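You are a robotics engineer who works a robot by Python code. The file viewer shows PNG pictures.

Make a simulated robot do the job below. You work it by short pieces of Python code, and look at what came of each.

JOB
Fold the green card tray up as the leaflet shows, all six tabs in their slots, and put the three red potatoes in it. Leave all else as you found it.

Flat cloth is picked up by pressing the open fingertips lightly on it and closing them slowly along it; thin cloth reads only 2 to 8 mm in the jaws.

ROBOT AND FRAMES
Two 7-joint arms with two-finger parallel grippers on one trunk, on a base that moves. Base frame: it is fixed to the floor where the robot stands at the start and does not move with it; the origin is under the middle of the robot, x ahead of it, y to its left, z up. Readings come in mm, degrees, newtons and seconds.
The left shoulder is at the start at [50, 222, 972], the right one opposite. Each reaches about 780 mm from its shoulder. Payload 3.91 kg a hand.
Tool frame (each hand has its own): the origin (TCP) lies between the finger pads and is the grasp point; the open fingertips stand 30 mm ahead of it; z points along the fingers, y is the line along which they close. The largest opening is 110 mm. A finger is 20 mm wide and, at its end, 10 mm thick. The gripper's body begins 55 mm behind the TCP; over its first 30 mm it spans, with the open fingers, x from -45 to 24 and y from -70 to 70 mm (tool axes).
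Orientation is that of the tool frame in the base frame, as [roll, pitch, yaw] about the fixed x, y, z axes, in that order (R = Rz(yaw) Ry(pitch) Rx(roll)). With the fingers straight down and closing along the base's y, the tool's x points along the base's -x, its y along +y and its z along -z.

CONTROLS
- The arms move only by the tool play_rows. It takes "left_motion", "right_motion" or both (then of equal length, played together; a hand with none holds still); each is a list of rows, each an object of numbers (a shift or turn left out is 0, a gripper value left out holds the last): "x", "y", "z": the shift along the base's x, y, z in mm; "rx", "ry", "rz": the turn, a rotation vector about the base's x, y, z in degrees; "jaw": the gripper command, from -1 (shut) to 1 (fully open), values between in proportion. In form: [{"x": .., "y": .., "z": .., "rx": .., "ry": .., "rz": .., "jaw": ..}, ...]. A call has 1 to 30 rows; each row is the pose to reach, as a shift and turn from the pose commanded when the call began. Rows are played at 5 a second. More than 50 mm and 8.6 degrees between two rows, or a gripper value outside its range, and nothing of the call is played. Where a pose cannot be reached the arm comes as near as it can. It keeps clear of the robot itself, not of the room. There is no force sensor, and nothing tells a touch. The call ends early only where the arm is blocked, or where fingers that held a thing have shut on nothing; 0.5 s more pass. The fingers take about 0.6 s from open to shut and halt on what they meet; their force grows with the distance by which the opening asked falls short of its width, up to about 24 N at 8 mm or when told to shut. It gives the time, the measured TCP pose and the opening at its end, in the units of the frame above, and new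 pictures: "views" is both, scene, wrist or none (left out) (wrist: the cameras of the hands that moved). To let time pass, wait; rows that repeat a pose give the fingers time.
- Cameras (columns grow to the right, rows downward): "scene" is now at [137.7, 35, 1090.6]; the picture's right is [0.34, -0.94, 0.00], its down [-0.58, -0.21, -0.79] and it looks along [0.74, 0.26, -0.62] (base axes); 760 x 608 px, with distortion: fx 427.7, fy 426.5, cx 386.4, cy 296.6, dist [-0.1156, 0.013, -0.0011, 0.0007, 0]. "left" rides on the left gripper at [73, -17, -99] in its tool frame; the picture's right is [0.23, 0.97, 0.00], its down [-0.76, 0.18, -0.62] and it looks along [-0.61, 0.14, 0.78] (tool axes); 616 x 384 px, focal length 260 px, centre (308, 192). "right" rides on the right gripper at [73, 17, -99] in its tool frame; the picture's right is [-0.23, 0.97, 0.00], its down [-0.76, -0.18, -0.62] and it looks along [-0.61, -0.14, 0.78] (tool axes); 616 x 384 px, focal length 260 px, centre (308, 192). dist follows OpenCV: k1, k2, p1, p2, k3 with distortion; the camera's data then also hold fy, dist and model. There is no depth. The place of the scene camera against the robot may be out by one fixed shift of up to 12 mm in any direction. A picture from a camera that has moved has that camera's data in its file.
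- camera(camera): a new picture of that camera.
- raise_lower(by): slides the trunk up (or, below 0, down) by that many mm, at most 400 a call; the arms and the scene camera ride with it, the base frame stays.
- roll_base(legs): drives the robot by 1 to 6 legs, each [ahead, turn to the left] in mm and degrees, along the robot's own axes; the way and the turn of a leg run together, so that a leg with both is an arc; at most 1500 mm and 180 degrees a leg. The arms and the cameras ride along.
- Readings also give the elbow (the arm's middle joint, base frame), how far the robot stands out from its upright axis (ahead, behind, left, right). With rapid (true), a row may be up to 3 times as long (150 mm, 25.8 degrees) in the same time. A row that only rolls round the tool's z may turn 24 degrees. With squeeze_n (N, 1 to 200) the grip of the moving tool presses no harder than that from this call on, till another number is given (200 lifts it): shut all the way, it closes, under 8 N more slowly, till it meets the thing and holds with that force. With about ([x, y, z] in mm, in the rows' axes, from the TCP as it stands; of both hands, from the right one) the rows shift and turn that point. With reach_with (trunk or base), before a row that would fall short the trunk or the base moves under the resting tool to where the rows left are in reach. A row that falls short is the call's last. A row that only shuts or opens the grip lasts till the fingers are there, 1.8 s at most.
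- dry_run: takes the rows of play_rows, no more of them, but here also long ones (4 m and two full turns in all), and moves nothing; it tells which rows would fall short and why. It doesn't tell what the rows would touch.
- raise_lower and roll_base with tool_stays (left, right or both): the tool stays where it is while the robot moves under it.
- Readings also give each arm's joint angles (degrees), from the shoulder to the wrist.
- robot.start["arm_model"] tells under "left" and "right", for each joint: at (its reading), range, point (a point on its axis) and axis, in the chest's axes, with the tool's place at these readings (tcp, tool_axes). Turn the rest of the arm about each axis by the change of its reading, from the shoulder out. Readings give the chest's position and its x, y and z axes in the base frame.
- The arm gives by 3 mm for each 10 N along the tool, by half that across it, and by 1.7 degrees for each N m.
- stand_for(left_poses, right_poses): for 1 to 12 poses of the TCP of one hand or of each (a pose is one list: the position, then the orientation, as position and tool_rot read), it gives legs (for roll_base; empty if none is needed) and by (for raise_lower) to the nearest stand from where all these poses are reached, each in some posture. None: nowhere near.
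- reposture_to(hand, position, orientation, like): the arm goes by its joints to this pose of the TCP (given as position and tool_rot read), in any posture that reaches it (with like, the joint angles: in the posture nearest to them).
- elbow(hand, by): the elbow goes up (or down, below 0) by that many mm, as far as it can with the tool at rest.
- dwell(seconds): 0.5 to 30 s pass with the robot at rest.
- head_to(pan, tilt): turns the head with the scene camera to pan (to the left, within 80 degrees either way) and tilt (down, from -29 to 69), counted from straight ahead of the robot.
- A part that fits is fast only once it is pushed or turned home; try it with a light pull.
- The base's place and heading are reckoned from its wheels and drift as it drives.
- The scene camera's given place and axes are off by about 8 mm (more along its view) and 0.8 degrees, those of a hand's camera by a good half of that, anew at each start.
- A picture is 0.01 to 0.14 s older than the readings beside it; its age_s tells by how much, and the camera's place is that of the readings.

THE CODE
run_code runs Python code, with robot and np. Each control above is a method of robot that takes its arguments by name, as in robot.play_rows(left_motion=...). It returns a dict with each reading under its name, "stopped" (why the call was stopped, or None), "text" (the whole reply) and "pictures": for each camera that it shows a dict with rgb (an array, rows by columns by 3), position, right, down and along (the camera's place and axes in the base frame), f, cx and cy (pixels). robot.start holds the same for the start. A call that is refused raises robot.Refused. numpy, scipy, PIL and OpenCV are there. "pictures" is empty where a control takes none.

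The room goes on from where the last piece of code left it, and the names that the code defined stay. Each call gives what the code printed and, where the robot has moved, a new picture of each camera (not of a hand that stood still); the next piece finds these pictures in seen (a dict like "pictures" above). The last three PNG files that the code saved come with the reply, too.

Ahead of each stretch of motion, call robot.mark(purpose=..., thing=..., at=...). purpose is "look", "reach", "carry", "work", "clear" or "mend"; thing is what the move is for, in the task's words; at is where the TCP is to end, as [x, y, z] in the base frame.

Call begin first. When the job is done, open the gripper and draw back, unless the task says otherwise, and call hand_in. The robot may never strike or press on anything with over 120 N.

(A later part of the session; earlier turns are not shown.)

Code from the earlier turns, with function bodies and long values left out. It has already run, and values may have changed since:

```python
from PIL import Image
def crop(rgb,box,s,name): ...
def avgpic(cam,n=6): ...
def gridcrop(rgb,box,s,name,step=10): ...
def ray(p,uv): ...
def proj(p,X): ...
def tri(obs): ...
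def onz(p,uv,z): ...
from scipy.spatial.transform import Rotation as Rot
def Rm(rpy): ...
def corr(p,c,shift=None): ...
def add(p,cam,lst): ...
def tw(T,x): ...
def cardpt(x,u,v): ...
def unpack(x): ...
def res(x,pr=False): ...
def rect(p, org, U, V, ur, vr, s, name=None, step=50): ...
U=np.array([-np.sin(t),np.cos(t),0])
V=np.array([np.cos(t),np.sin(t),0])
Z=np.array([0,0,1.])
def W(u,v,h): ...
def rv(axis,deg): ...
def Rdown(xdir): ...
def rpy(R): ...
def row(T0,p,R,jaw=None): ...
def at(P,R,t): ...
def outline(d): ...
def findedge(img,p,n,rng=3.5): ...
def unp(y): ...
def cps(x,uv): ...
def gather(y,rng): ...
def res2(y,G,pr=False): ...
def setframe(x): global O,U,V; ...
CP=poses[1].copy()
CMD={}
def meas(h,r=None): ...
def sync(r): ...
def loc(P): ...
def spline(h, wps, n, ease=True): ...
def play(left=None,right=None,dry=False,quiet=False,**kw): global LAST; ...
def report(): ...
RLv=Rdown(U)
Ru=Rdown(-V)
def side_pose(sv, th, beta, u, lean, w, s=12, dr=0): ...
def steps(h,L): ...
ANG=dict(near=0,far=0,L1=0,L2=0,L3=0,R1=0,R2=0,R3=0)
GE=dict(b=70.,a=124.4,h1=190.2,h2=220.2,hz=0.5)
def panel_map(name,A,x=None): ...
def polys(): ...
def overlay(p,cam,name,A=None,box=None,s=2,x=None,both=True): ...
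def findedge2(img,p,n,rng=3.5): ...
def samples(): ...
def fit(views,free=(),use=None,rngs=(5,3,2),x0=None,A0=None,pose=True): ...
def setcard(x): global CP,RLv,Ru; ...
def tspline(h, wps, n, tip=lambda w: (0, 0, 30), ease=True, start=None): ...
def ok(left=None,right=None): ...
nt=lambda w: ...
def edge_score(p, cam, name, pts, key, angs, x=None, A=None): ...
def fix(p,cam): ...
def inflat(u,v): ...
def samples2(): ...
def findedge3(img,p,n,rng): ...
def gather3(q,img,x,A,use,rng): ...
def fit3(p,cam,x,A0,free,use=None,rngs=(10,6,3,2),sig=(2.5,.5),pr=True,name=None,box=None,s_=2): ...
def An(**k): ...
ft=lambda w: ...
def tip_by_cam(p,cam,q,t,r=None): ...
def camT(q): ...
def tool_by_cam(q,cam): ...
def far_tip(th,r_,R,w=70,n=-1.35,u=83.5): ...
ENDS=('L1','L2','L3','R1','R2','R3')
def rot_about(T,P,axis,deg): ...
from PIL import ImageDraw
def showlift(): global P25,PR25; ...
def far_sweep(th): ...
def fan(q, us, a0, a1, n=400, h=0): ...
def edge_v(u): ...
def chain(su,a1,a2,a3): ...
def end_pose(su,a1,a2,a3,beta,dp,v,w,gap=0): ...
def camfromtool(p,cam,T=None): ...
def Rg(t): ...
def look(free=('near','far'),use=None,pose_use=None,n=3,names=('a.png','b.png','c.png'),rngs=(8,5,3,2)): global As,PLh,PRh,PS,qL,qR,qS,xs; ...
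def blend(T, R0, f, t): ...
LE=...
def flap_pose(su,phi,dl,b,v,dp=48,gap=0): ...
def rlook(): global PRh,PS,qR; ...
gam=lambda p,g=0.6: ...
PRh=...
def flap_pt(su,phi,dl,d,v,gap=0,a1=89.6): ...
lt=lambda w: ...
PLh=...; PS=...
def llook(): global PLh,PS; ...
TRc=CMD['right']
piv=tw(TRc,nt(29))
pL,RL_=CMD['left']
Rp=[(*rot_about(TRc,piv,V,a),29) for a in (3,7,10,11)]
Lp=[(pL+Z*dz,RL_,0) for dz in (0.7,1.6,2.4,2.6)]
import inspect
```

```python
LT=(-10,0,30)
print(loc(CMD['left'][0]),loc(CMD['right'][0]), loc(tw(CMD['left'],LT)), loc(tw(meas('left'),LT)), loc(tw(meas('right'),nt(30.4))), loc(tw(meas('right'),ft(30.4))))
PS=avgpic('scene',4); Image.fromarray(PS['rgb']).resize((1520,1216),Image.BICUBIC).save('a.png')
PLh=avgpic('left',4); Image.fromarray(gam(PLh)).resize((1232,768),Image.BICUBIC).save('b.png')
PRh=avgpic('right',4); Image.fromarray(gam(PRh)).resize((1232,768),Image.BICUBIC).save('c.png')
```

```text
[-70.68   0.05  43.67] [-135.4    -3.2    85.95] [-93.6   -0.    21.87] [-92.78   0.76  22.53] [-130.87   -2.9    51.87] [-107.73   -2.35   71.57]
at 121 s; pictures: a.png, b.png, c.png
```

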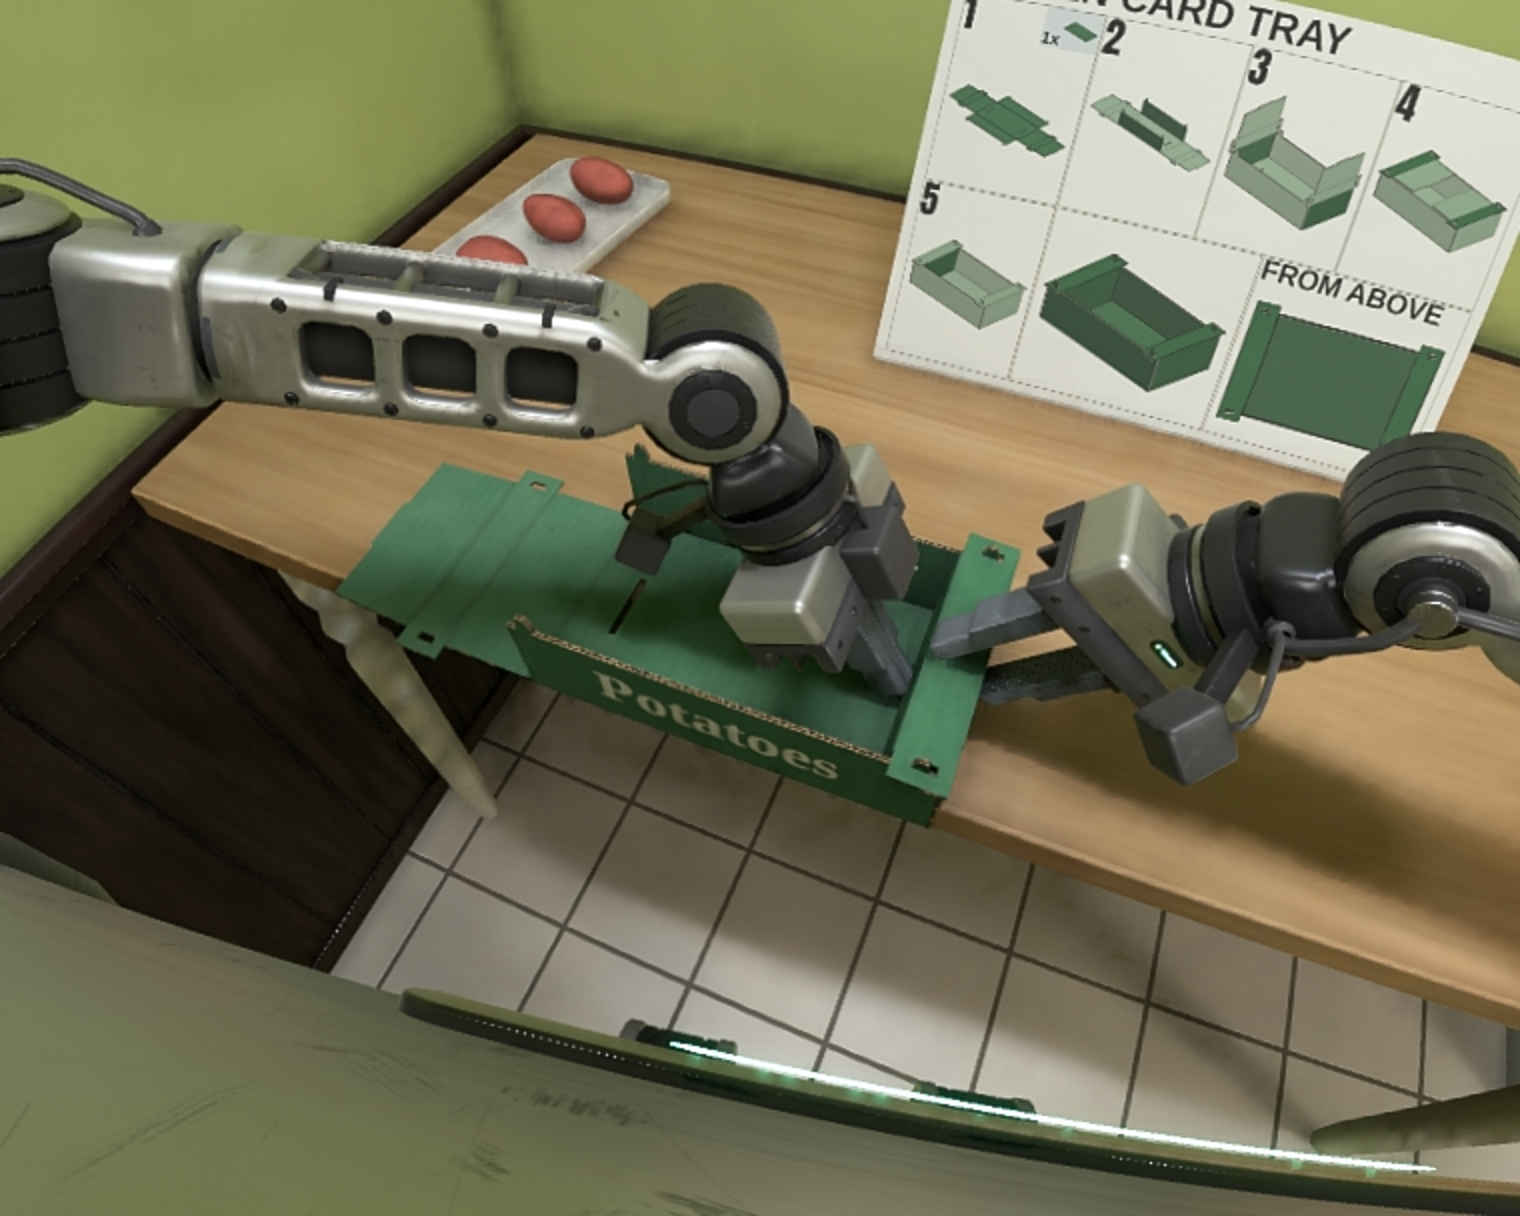

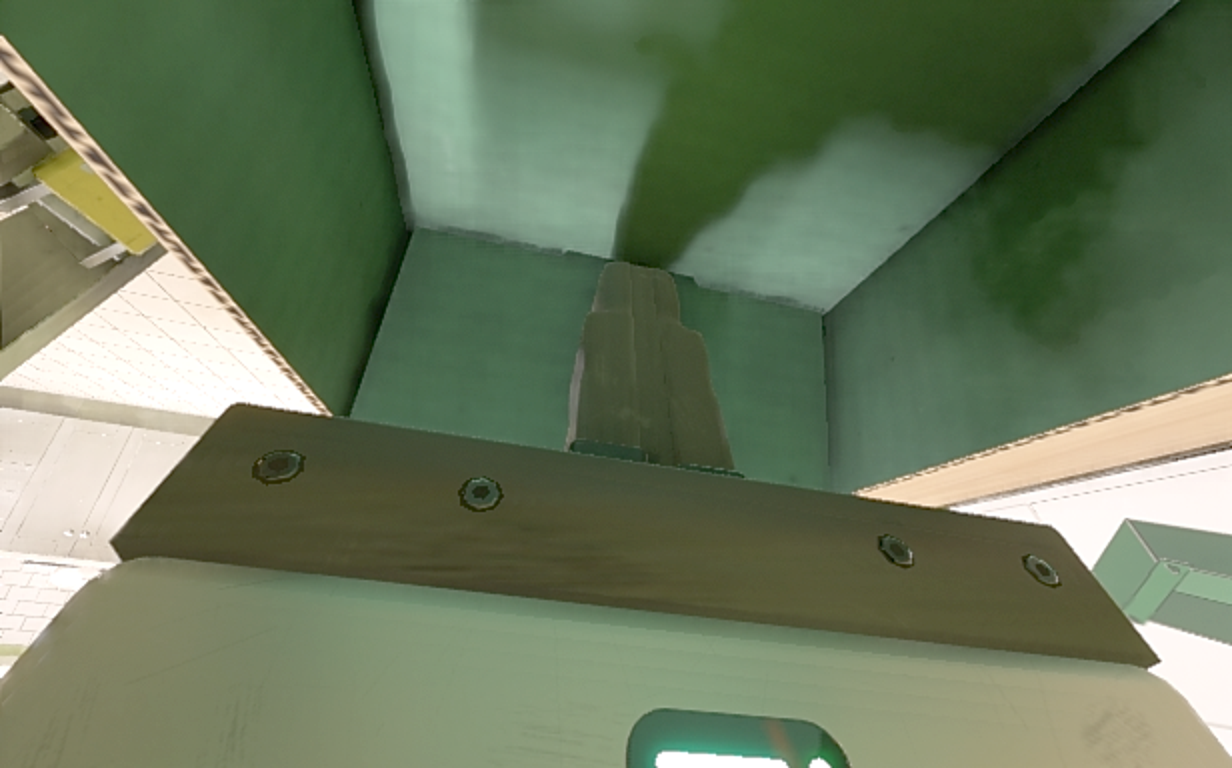

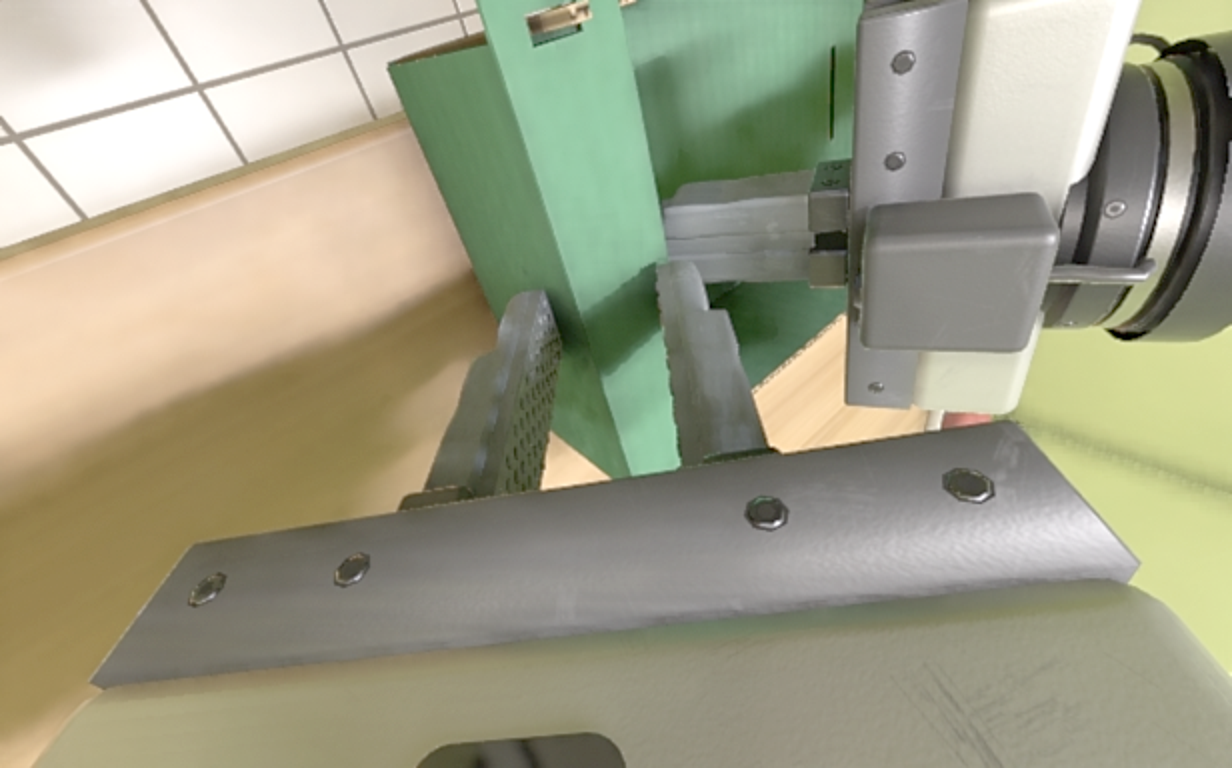

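```python
xs,_=fit([(PS,'scene')],(),use=LE+('floor',) if isinstance(LE,tuple) else LE,rngs=(5,3,2))
p,R=CMD['left']
robot.mark(purpose='work',thing='right inner flap of the green card tray',at=list(map(float,p-4*U)))
play(left=[(p-U*d+Z*0.1*d,R,0) for d in (1.3,2.7,4)])
llook()
xs,_=fit([(PS,'scene')],(),use=LE,rngs=(5,3,2))
```

```text
pose [606.59  87.7  -10.22 763.13] d(u,v,yaw) [-2.77  2.15] -0.73 {} sd [0.22 0.11 0.07] n {'near': 10, 'far': 22, 'L1': 25, 'L2': 17, 'L3': 48} med 0.27
left tcp(u,v,h) [-73.24   1.46  44.47] err [1.44 1.41 0.4 ] rot [0.   0.   0.01] w 0.0 q [74.1, 33.9, -99.7, 107.9, 84.5, -51.5, -28.3] elb [527.2, 373.6, 1046.2]
right tcp(u,v,h) [-136.57   -1.95   84.37] err [-1.17  1.25 -1.59] rot [ 0.36 -0.39 -0.14] w 30.4 q [54.5, 49.5, -77.9, 124.1, -110.7, 49.6, -99.5] elb [451.5, -435.1, 1005.1]
t 122.4 chest [231.6, 2.0, 1122.0]
pose [606.86  88.77 -10.27 763.13] d(u,v,yaw) [-1.66  2.24] -0.79 {} sd [0.26 0.11 0.08] n {'near': 7, 'far': 22, 'L1': 26, 'L2': 16, 'L3': 48} med 0.24
at 122 s; pictures: scene, left, a.png, b.png
```

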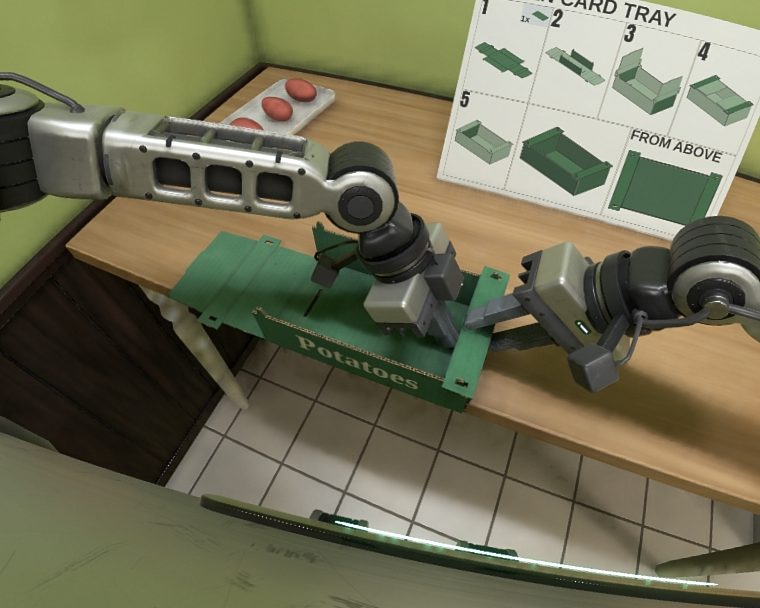

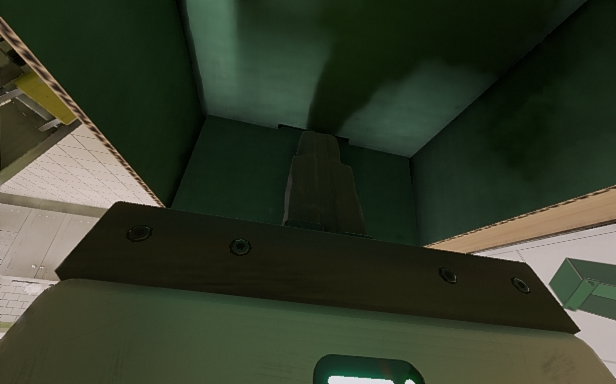

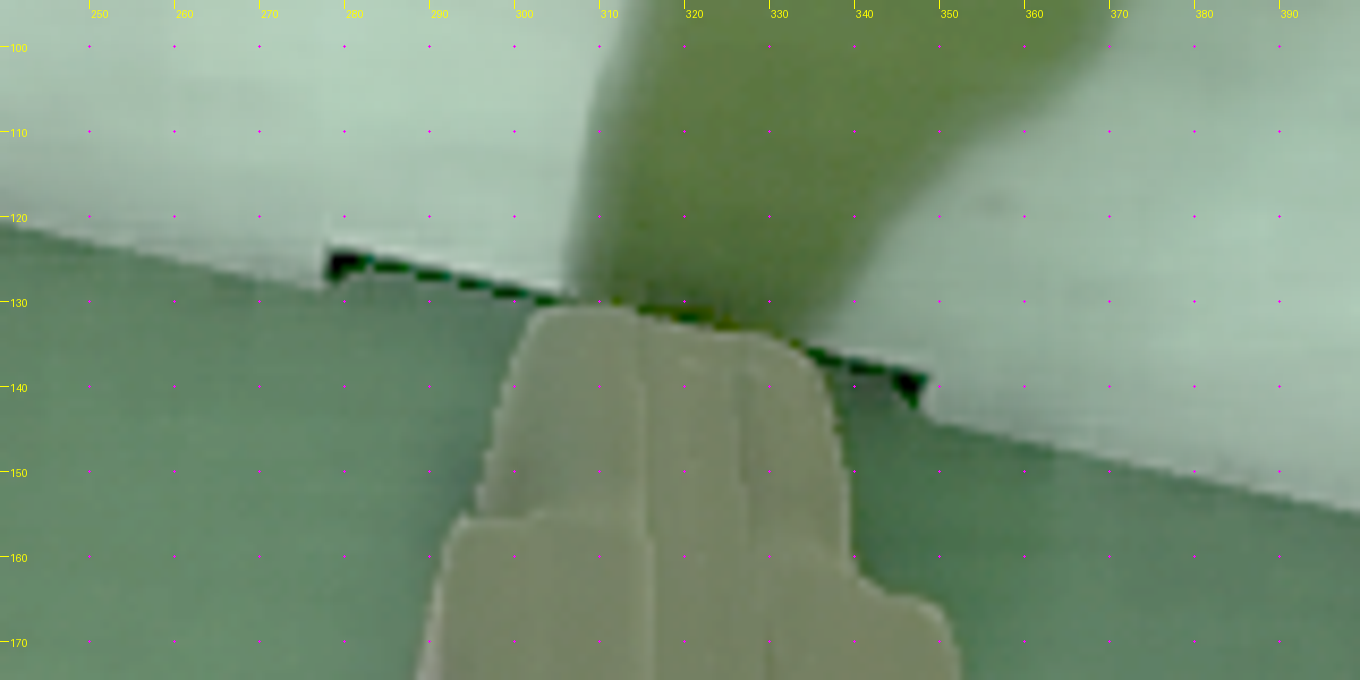

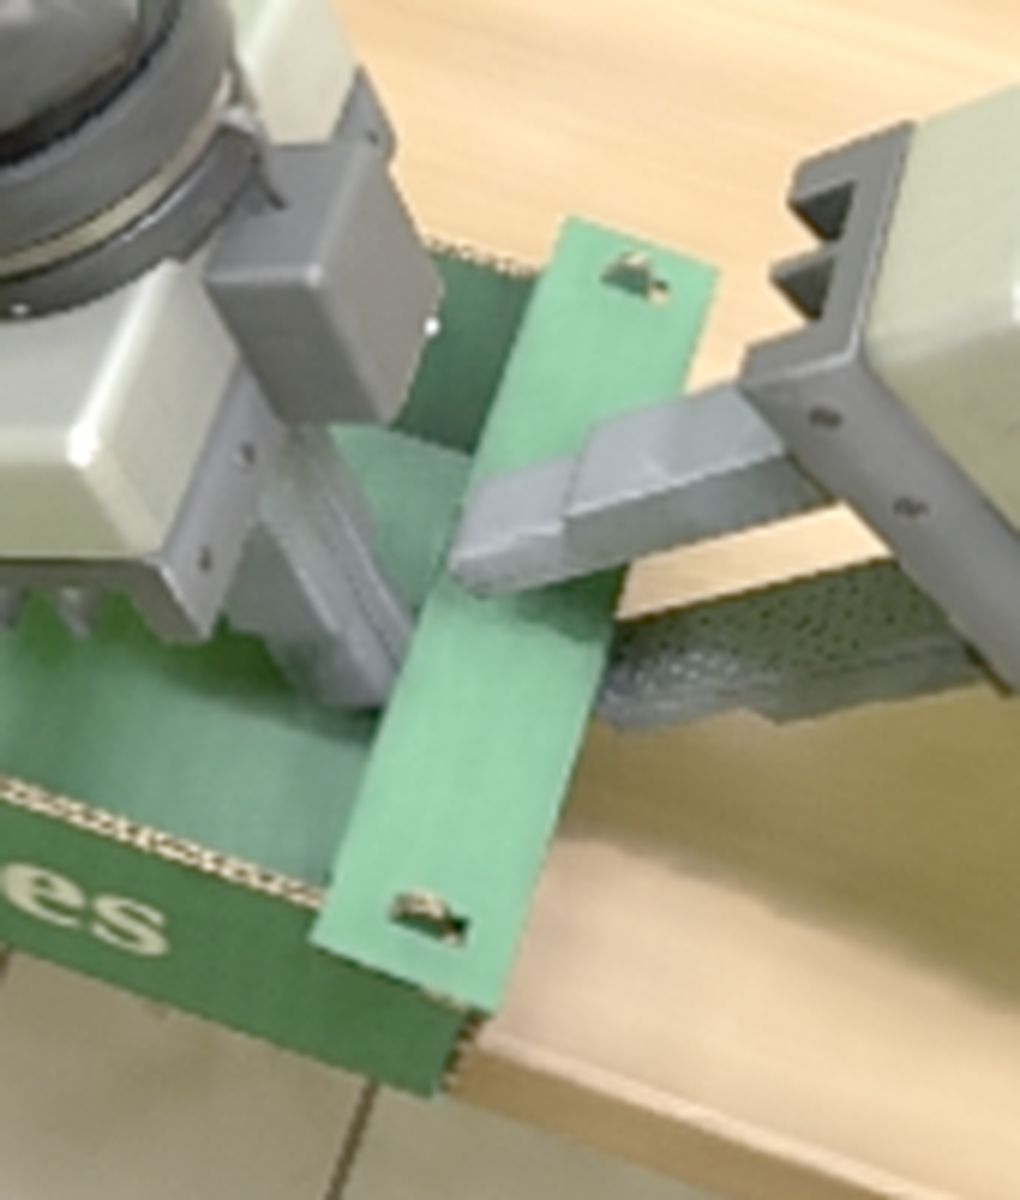

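```python
T0=CMD['right']; Pn=tw(T0,nt(29)); pL,RL_=CMD['left']
LR=[];LL=[]
for k,(a,dz,dl) in enumerate([(-4,0.5,0),(-8,2,0.3),(-11,4,1.5),(-11,6.3,2.6),(-11,8.3,3.2)]):
    T=rot_about(T0,Pn,V,a); LR.append((T[0]-Z*dz-U*0.5,T[1],29)); LL.append((pL-Z*dl,RL_,0))
    print(loc(tw(LR[-1],ft(30.4))),loc(tw(LR[-1],nt(30.4))))
robot.mark(purpose='work',thing='right ledge of the green card tray (press the tab into its slot)',at=list(map(float,LR[-1][0])))
if ok(LL,LR): play(LL,LR)
llook()
xs,_=fit([(PS,'scene')],(),use=LE,rngs=(5,3,2))
```

```text
[-103.44   -2.82   71.17] [-127.72   -3.18   52.88]
[-102.25   -2.82   67.98] [-127.75   -3.18   51.42]
[-101.44   -2.82   64.65] [-127.77   -3.18   49.45]
[-101.44   -2.82   62.35] [-127.77   -3.18   47.15]
[-101.44   -2.82   60.35] [-127.77   -3.18   45.15]
left tcp(u,v,h) [-73.93   0.36  41.47] err [0.75 0.31 0.6 ] rot [-0.09  0.1   0.05] w 0.0 q [73.8, 33.8, -99.8, 107.6, 84.3, -51.3, -28.5] elb [528.4, 371.8, 1045.3]
right tcp(u,v,h) [-130.85   -2.3    84.17] err [-1.25  0.9   5.44] rot [-0.11  0.4   0.07] w 30.3 q [59.6, 43.0, -79.7, 122.7, -112.8, 62.2, -93.1] elb [484.8, -409.8, 1005.6]
t 123.6 chest [230.9, 1.9, 1122.2]
pose [606.49  88.64 -10.27 763.13] d(u,v,yaw) [-1.86  1.9 ] -0.79 {} sd [0.21 0.11 0.07] n {'near': 5, 'far': 26, 'L1': 26, 'L2': 15, 'L3': 47} med 0.24
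at 124 s; pictures: scene, right, a.png, b.png
```

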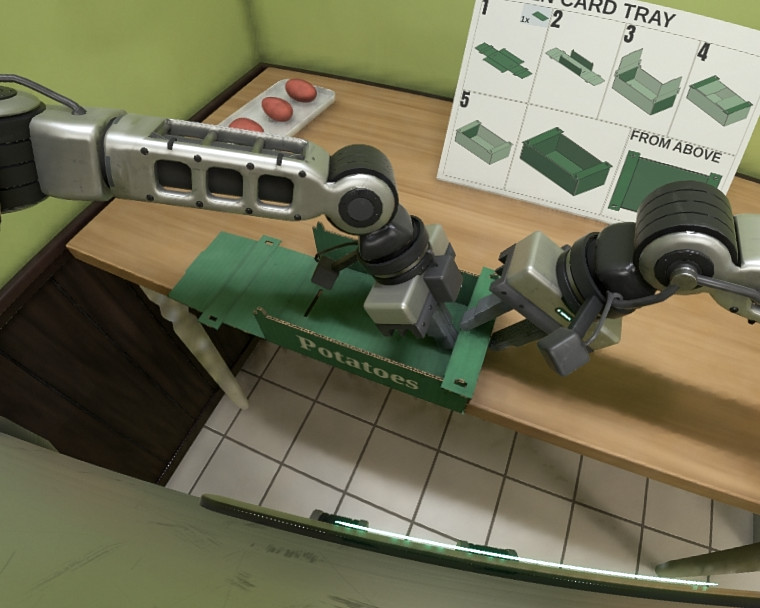

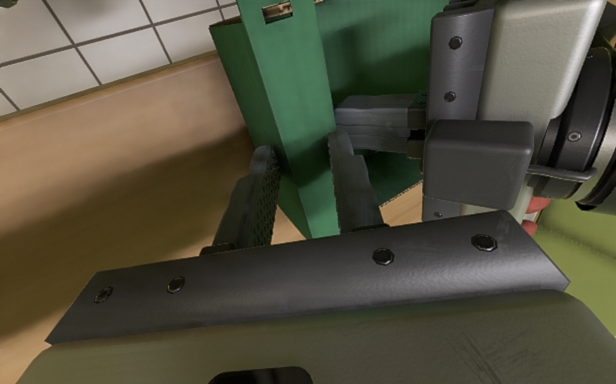

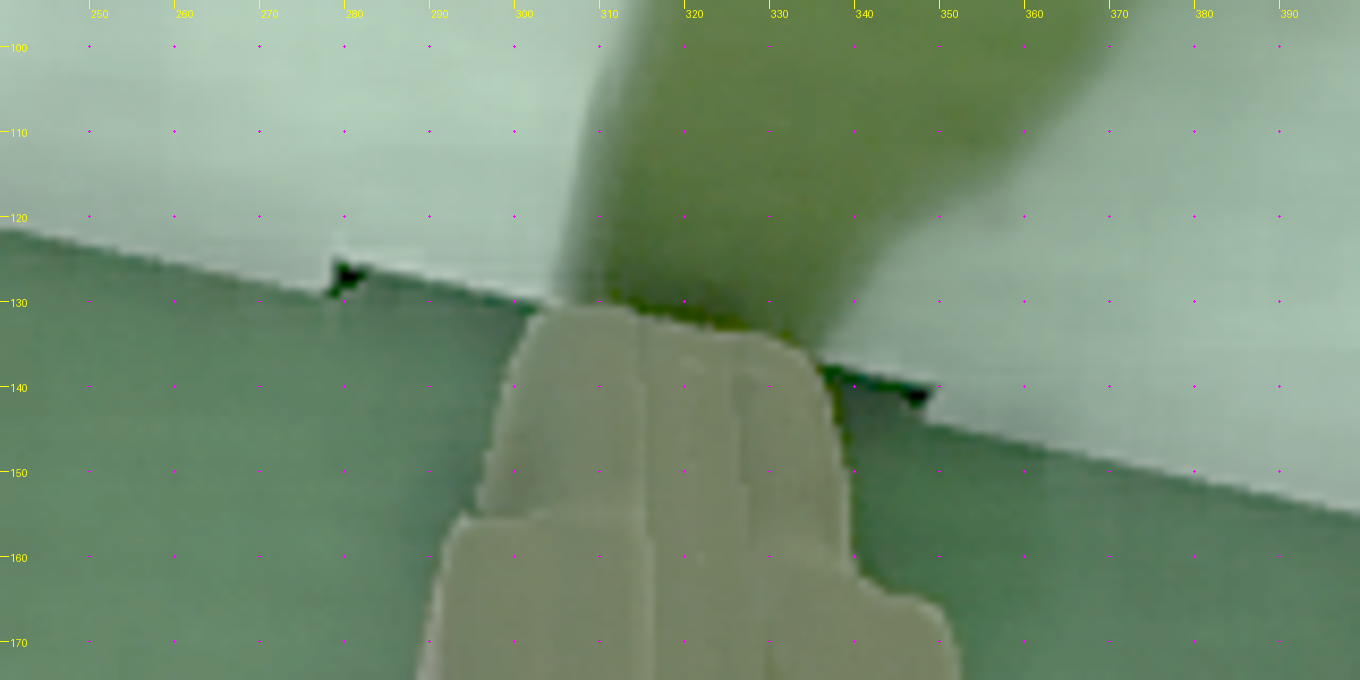

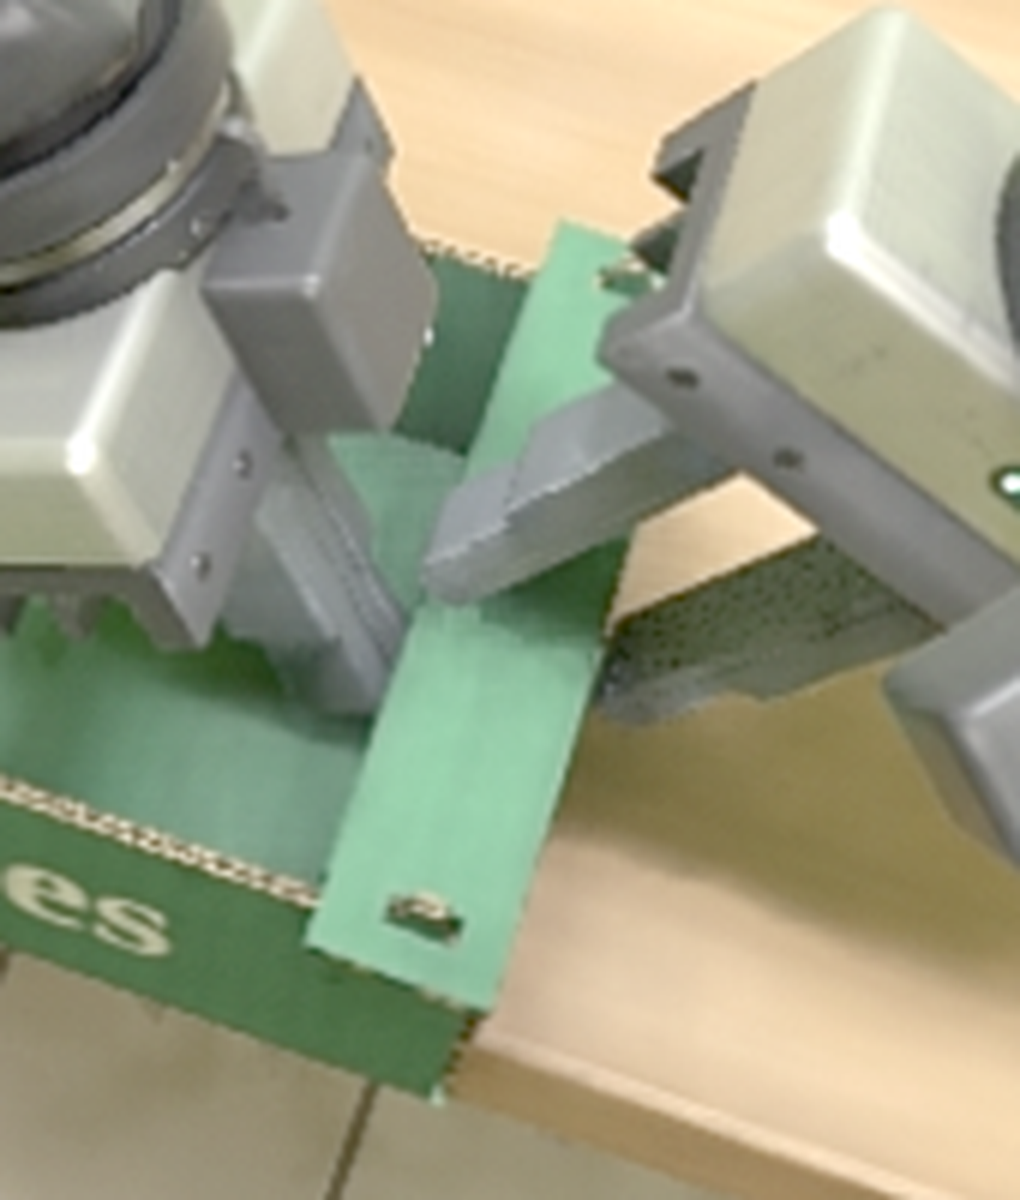

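```python
pR,RR_=CMD['right']; pL,RL_=CMD['left']
LL=[(pL+U*d,RL_,0) for d in (2,5,7,8,8)]
LR=[(pR+Z*dz-U*du,RR_,29) for dz,du in ((0,0),(0,0),(3,1),(7,2),(11,3))]
robot.mark(purpose='clear',thing='right end of the green card tray',at=list(map(float,LL[-1][0])))
if ok(LL,LR): play(LL,LR)
llook()
xs,_=fit([(PS,'scene')],(),use=LE,rngs=(5,3,2))
```

```text
left tcp(u,v,h) [-66.72   0.47  41.37] err [-0.03  0.42  0.5 ] rot [ 0.   -0.2  -0.09] w 0.0 q [73.6, 35.2, -99.6, 107.9, 85.0, -51.2, -30.0] elb [523.5, 380.7, 1045.7]
right tcp(u,v,h) [-132.56   -1.61   88.87] err [ 0.04  1.59 -0.86] rot [ 0.2  -0.3   0.07] w 29.8 q [60.3, 43.0, -79.4, 123.1, -112.0, 63.4, -92.6] elb [485.8, -407.1, 1008.5]
t 125.5 chest [231.7, 2.0, 1122.0]
pose [606.39  87.71 -10.14 763.13] d(u,v,yaw) [-2.79  1.95] -0.66 {} sd [0.2  0.12 0.06] n {'near': 7, 'far': 25, 'L1': 24, 'L2': 17, 'L3': 48} med 0.23
at 126 s; pictures: scene, right, left, a.png, b.png
```

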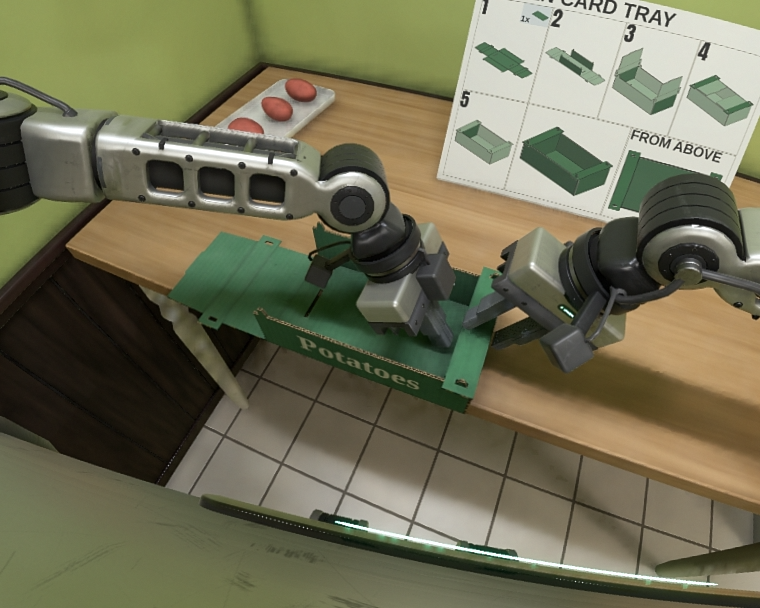

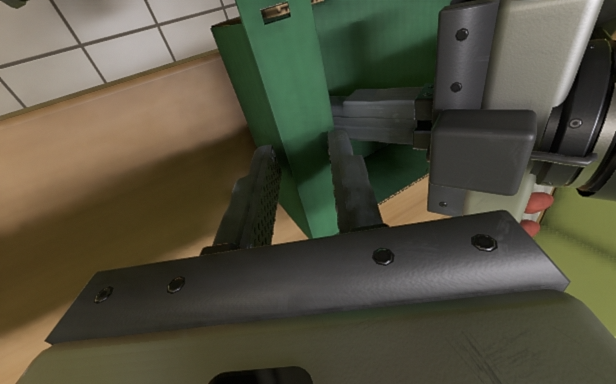

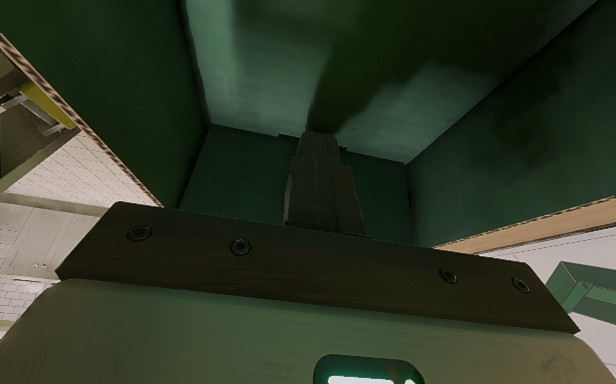

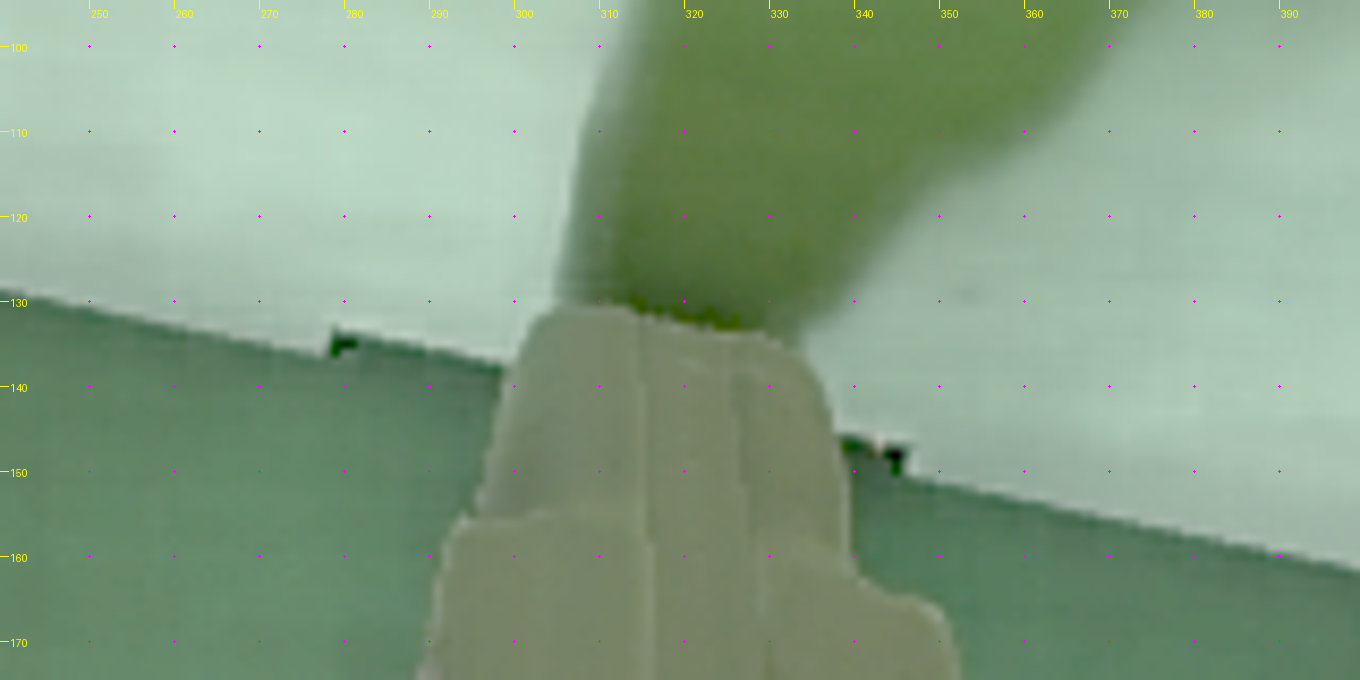

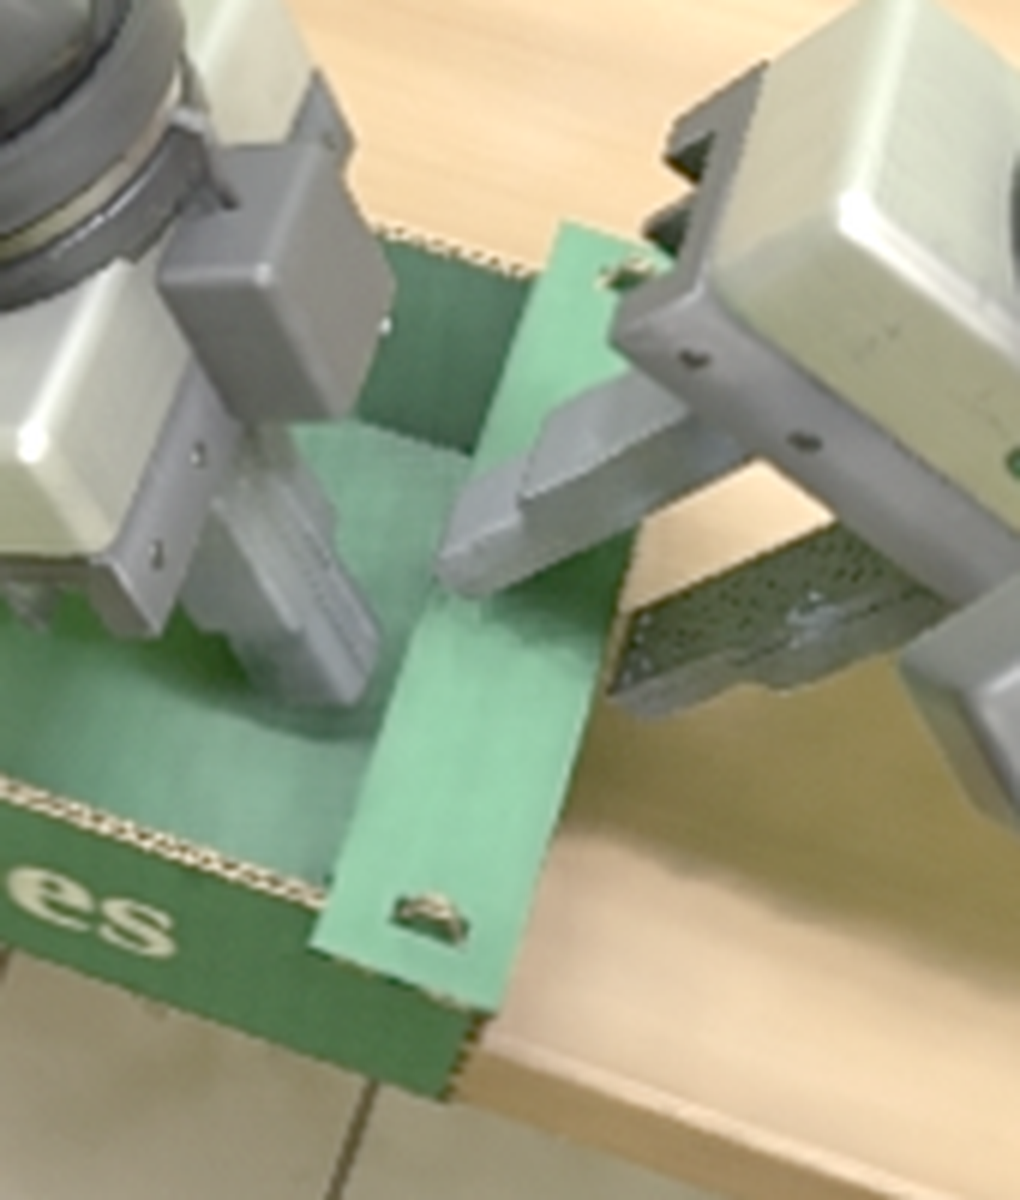

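```python
print('old edge',edge_v(-255),edge_v(0),edge_v(255),edge_v(300))
PS=avgpic('scene',6)
ANG.update(R2=90.4,R3=89)
xs,A=fit([(PS,'scene')],('near','far'),use=tuple(LE)+('R2',),rngs=(5,3,2))
setcard(xs)
print('edge',edge_v(-255),edge_v(0),edge_v(255),edge_v(300))
q=fix(PS,'scene'); img=PS['rgb'].astype(float)
overlay(PS,'scene','a.png',A,box=(110,200,360,360),s=5.5)
im=Image.open('a.png'); d=ImageDraw.Draw(im)
for u in range(200,460,10):
    a,b=proj(q,W(u,edge_v(u),-2.8)[None])[0]; X,Y=(a-110+.5)*5.5,(b-200+.5)*5.5; d.ellipse([X-1.5,Y-1.5,X+1.5,Y+1.5],fill=(255,0,0))
im.save('a.png')
print({k:[np.round(p,1).tolist() for p in v] for k,v in polys().items() if k in('L2','L3','near')})
print(Ru,RLv)
```

```text
old edge -58.28686236794156 -52.507989071387854 -46.729115774834156 -45.709314604854086
pose [606.81  87.72 -10.04 763.13] d(u,v,yaw) [-2.72  2.37] -0.56 {'near': 65.0, 'far': 90.3} sd [0.29 0.14 0.08 1.23 0.28] n {'near': 4, 'far': 26, 'L1': 23, 'L2': 17, 'L3': 48, 'R2': 6} med 0.19
edge -58.19673398381408 -54.92741232167625 -51.65809065953842 -51.08115154269057
{'near': [[[122.5, -70.0], [122.5, -133.7], [116.0, -133.7], [116.0, -138.0], [114.0, -146.0], [108.5, -146.0], [105.5, -138.0], [105.5, -133.7], [-105.5, -133.7], [-105.5, -138.0], [-108.5, -146.0], [-114.0, -146.0], [-116.0, -138.0], [-116.0, -133.7], [-122.5, -133.7], [-122.5, -70.0]]], 'L2': [[[190.2, 69.6], [190.2, 80.4], [220.2, 80.4], [220.2, 66.9]], [[190.2, -69.6], [190.2, -80.4], [220.2, -80.4], [220.2, -66.9]], [[197.5, 66.5], [210.3, 66.5], [210.3, 73.0], [197.5, 73.0], [197.5, 66.5]], [[197.5, -66.5], [210.3, -66.5], [210.3, -73.0], [197.5, -73.0], [197.5, -66.5]]], 'L3': [[[220.2, 66.9], [284.1, 63.9], [284.1, 21.0], [287.0, 21.0], [287.0, -21.0], [284.1, -21.0], [284.1, -63.9], [220.2,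 -66.9]]]}
[[-0.98  0.17 -0.  ]
 [ 0.17  0.98 -0.  ]
 [-0.   -0.   -1.  ]] [[ 0.17  0.98 -0.  ]
 [ 0.98 -0.17 -0.  ]
 [ 0.    0.   -1.  ]]
at 126 s; pictures: a.png
```

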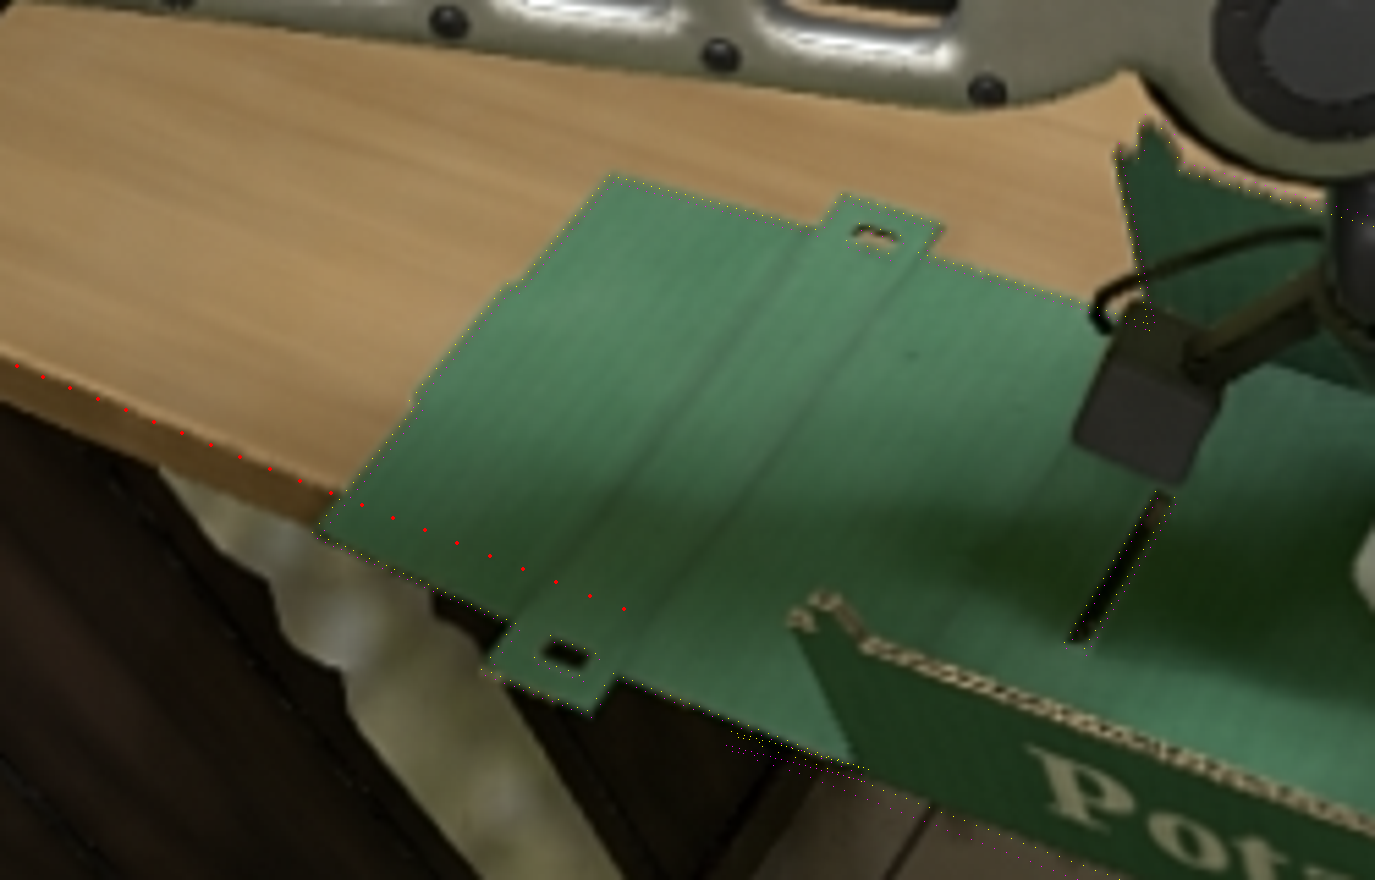

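```python
q=fix(PS,'scene')
for uv in [(67,245),(110,203),(265,66)]: print(uv,loc(onz(q,uv,760.3)))
am=robot.start['arm_model']['left']; print(am)
```

```text
(67, 245) [505.91 -44.99  -2.83]
(110, 203) [506.91  54.36  -2.83]
(265, 66) [509.73 547.11  -2.83]
{'at': [95.43, 52.03, -69.22, 87.4, 92.47, -115.17, 36.55], 'range': [[-66.0, 170.0], [-23.0, 147.0], [-147.0, 147.0], [2.0, 144.0], [-164.0, 164.0], [-115.0, 115.0], [-172.0, 172.0]], 'point': [[50.0, 157.8, 0.0], [50.0, 222.2, 0.0], [104.7, 292.6, 5.2], [246.3, 445.4, 25.8], [324.9, 412.0, 65.8], [467.3, 306.4, 149.0], [467.3, 306.4, 94.0]], 'axis': [[0.0, -1.0, 0.0], [-0.0947, 0.0, 0.9955], [-0.6124, -0.7884, -0.0582], [0.367, -0.2183, -0.9043], [-0.7272, 0.5389, -0.4252], [-0.5954, -0.8034, 0.0], [0.0001, 0.0, 1.0]], 'slides': [False, False, False, False, False, False, False], 'tcp': [467.3, 306.4, -41.0], 'tool_axes': [[-1.0, -0.0002, 0.0001], [-0.0002, 1.0, 0.0], [-0.0001, 0.0, -1.0]]}
at 126 s; pictures: none, as the robot has not moved
```

```python
vv=edge_v(280)-14.5
Tn=end_pose(1,0,0,0,45,36,vv,70,gap=6); pre=Tn[0]-Tn[1][:,2]*48
print('under',loc(tw(Tn,ft(70))),'pre',loc(tw((pre,Tn[1]),ft(70))),'wrist',loc(pre-190*Tn[1][:,2]))
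R0=CMD['left'][1]; dR=Rot.from_matrix(Tn[1]@R0.T).as_rotvec(); Rf=lambda f: Rot.from_rotvec(dR*f).as_matrix()@R0
n=16
LL=tspline('left',[(0.25,W(-5,-4,62),Rf(0.19),0),(0.5,W(130,-28,92),Rf(0.52),30),(0.78,W(268,-62,75),Rf(0.88),70),(1,pre+30*Tn[1][:,2],Tn[1],70)],n)
Rr=rv(V,30)@Ru
TR=at(W(-99,-3,61.3),Rr,ft(30.3)); print('right now',loc(tw(CMD['right'],ft(30.3))),loc(tw(TR,nt(30.3))))
LR=spline('right',[(0.3,TR[0],TR[1],29),(1,TR[0],TR[1],29)],n)
print(steps('left',LL))
for T in LL: print(loc(tw(T,(0,0,30))), min((loc(tw(T,(x,y,-55))).round().tolist() for x in(-45,24) for y in(-70,70)),key=lambda a:a[2]), loc(tw(T,(0,0,-190))).round())
if ok(LL,LR):
    robot.mark(purpose='reach',thing='left end flap of the green card tray',at=list(map(float,pre)))
    play(LL,LR)
```

```text
under [264.37 -65.84 -28.53] pre [298.31 -65.84   5.41] wrist [429.13 -65.84 185.73]
right now [-101.82   -4.18   71.33] [-125.24   -3.     46.15]
(np.float64(41.73864997857656), np.float64(8.275376205544259))
[-71.1   -1.75  20.09] [-8.0, 67.0, 82.0] [ 33.  -2. 214.]
[-53.39  -2.24  33.59] [15.0, 66.0, 92.0] [ 53.   0. 226.]
[-29.75  -3.    49.38] [44.0, 63.0, 103.0] [ 80.   2. 240.]
[-5. -4. 62.] [75.0, 59.0, 111.0] [108.   3. 251.]
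[23.38 -7.11 71.86] [110.0, 51.0, 115.0] [140.   3. 258.]
[ 58.23 -13.21  81.6 ] [151.0, 39.0, 119.0] [180.  -2. 265.]
[ 95.22 -20.69  89.04] [194.0, 23.0, 120.0] [222.  -8. 268.]
[130. -28.  92.] [234.0, 7.0, 118.0] [262. -15. 268.]
[166.51 -36.04  90.87] [274.0, -10.0, 112.0] [303. -24. 263.]
[206.28 -45.46  87.81] [317.0, -31.0, 105.0] [348. -34. 256.]
[241.4  -54.28  83.31] [353.0, -50.0, 98.0] [387. -45. 248.]
[263.96 -60.51  77.83] [376.0, -66.0, 90.0] [413. -54. 239.]
[269.42 -62.93  70.1 ] [381.0, -75.0, 82.0] [421. -59. 229.]
[271.64 -64.44  54.21] [382.0, -82.0, 65.0] [425. -62. 212.]
[273.06 -65.46  37.75] [383.0, -88.0, 48.0] [428. -65. 194.]
[273.56 -65.84  30.16] [383.0, -21.0, 41.0] [429. -66. 186.]
left tcp(u,v,h) [293.48 -64.79  52.47] err [-1.29  1.05  1.09] rot [-0.3  -0.1   0.04] w 68.6 q [68.2, 76.4, -96.7, 77.9, 137.2, -75.7, -26.4] elb [363.6, 508.3, 1085.3]
right tcp(u,v,h) [-127.87   -2.85   84.27] err [-0.75  0.15  4.56] rot [-0.1   0.6  -0.06] w 30.8 q [59.4, 43.0, -79.6, 122.4, -112.7, 61.9, -93.5] elb [483.2, -409.9, 1008.3]
t 129.3 chest [231.0, 1.8, 1122.3]
at 129 s; pictures: scene, right, left
```

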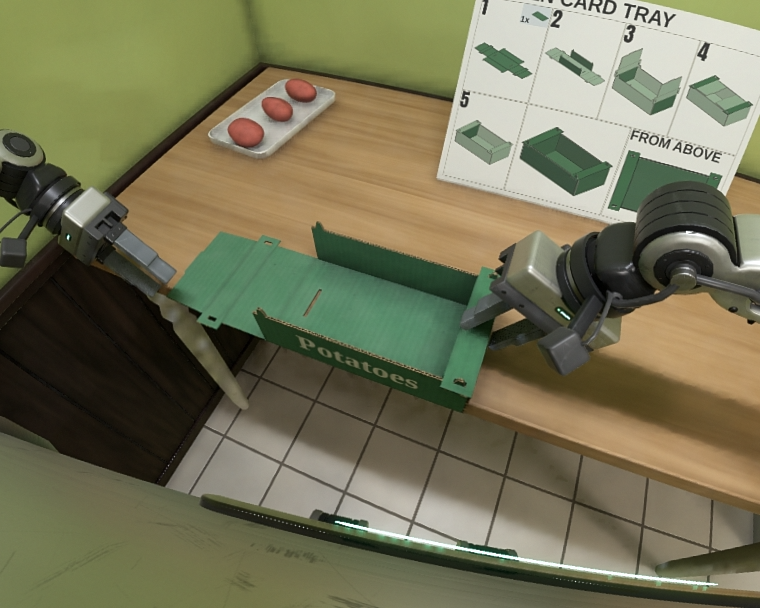

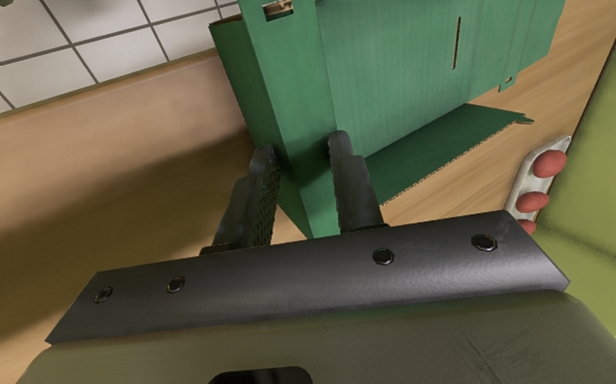

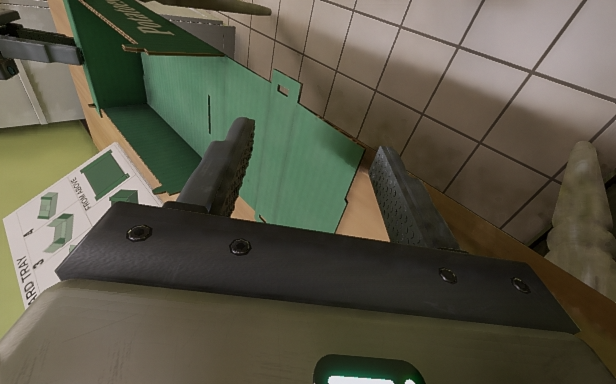

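```python
print(LE,ENDS)
PS=avgpic('scene',6); PLh=avgpic('left',6); PRh=avgpic('right',4); PS_pot=PS; PR_pot=PRh
xs,As=fit([(PS,'scene')],('near','far'),use=tuple(LE)+('R2',),rngs=(4,3,2))
qL,AL=fit3(camfromtool(PLh,'left'),'left',CP,ANG,('near','far'),use=tuple(LE))
TL=tool_by_cam(qL,'left'); print('left by cam',loc(TL[0]),'cmd',loc(CMD['left'][0]),np.degrees(Rot.from_matrix(TL[1]@CMD['left'][1].T).as_rotvec()))
q=dict(qL); q['rgb']=gam(PLh); overlay(q,'left','a.png',ANG,box=(60,0,560,300),s=3)
im=Image.open('a.png'); d=ImageDraw.Draw(im)
for u in range(260,400,5):
    a,b=proj(qL,W(u,edge_v(u),-2.8)[None])[0]; X,Y=(a-60+.5)*3,(b+.5)*3; d.ellipse([X-1.5,Y-1.5,X+1.5,Y+1.5],fill=(255,0,0))
im.save('a.png')
q=dict(PS); q['rgb']=gam(PS); overlay(q,'scene','b.png',ANG,box=(160,210,510,420),s=4)
```

```text
('L1', 'L2', 'L3', 'near', 'far') ('L1', 'L2', 'L3', 'R1', 'R2', 'R3')
pose [607.22  89.17  -9.98 763.13] d(u,v,yaw) [1.5  0.16] 0.06 {'near': 86.0, 'far': 90.3} sd [0.25 0.11 0.07 0.41 0.23] n {'near': 11, 'far': 55, 'L1': 26, 'L2': 16, 'L3': 48, 'R2': 6} med 0.22
left {'near': 89.6, 'far': 90.7} sd [0.15 0.26] cam [-2.5  -1.43 -0.66 -0.18  0.31 -0.07] n {'near': 58, 'far': 70, 'L1': 27, 'L2': 29, 'L3': 41} med 0.11 cost 0.116
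left by cam [291.93 -65.6   53.83] cmd [294.78 -65.84  51.37] [ 0.1  -0.24  0.31]
at 129 s; pictures: a.png, b.png
```

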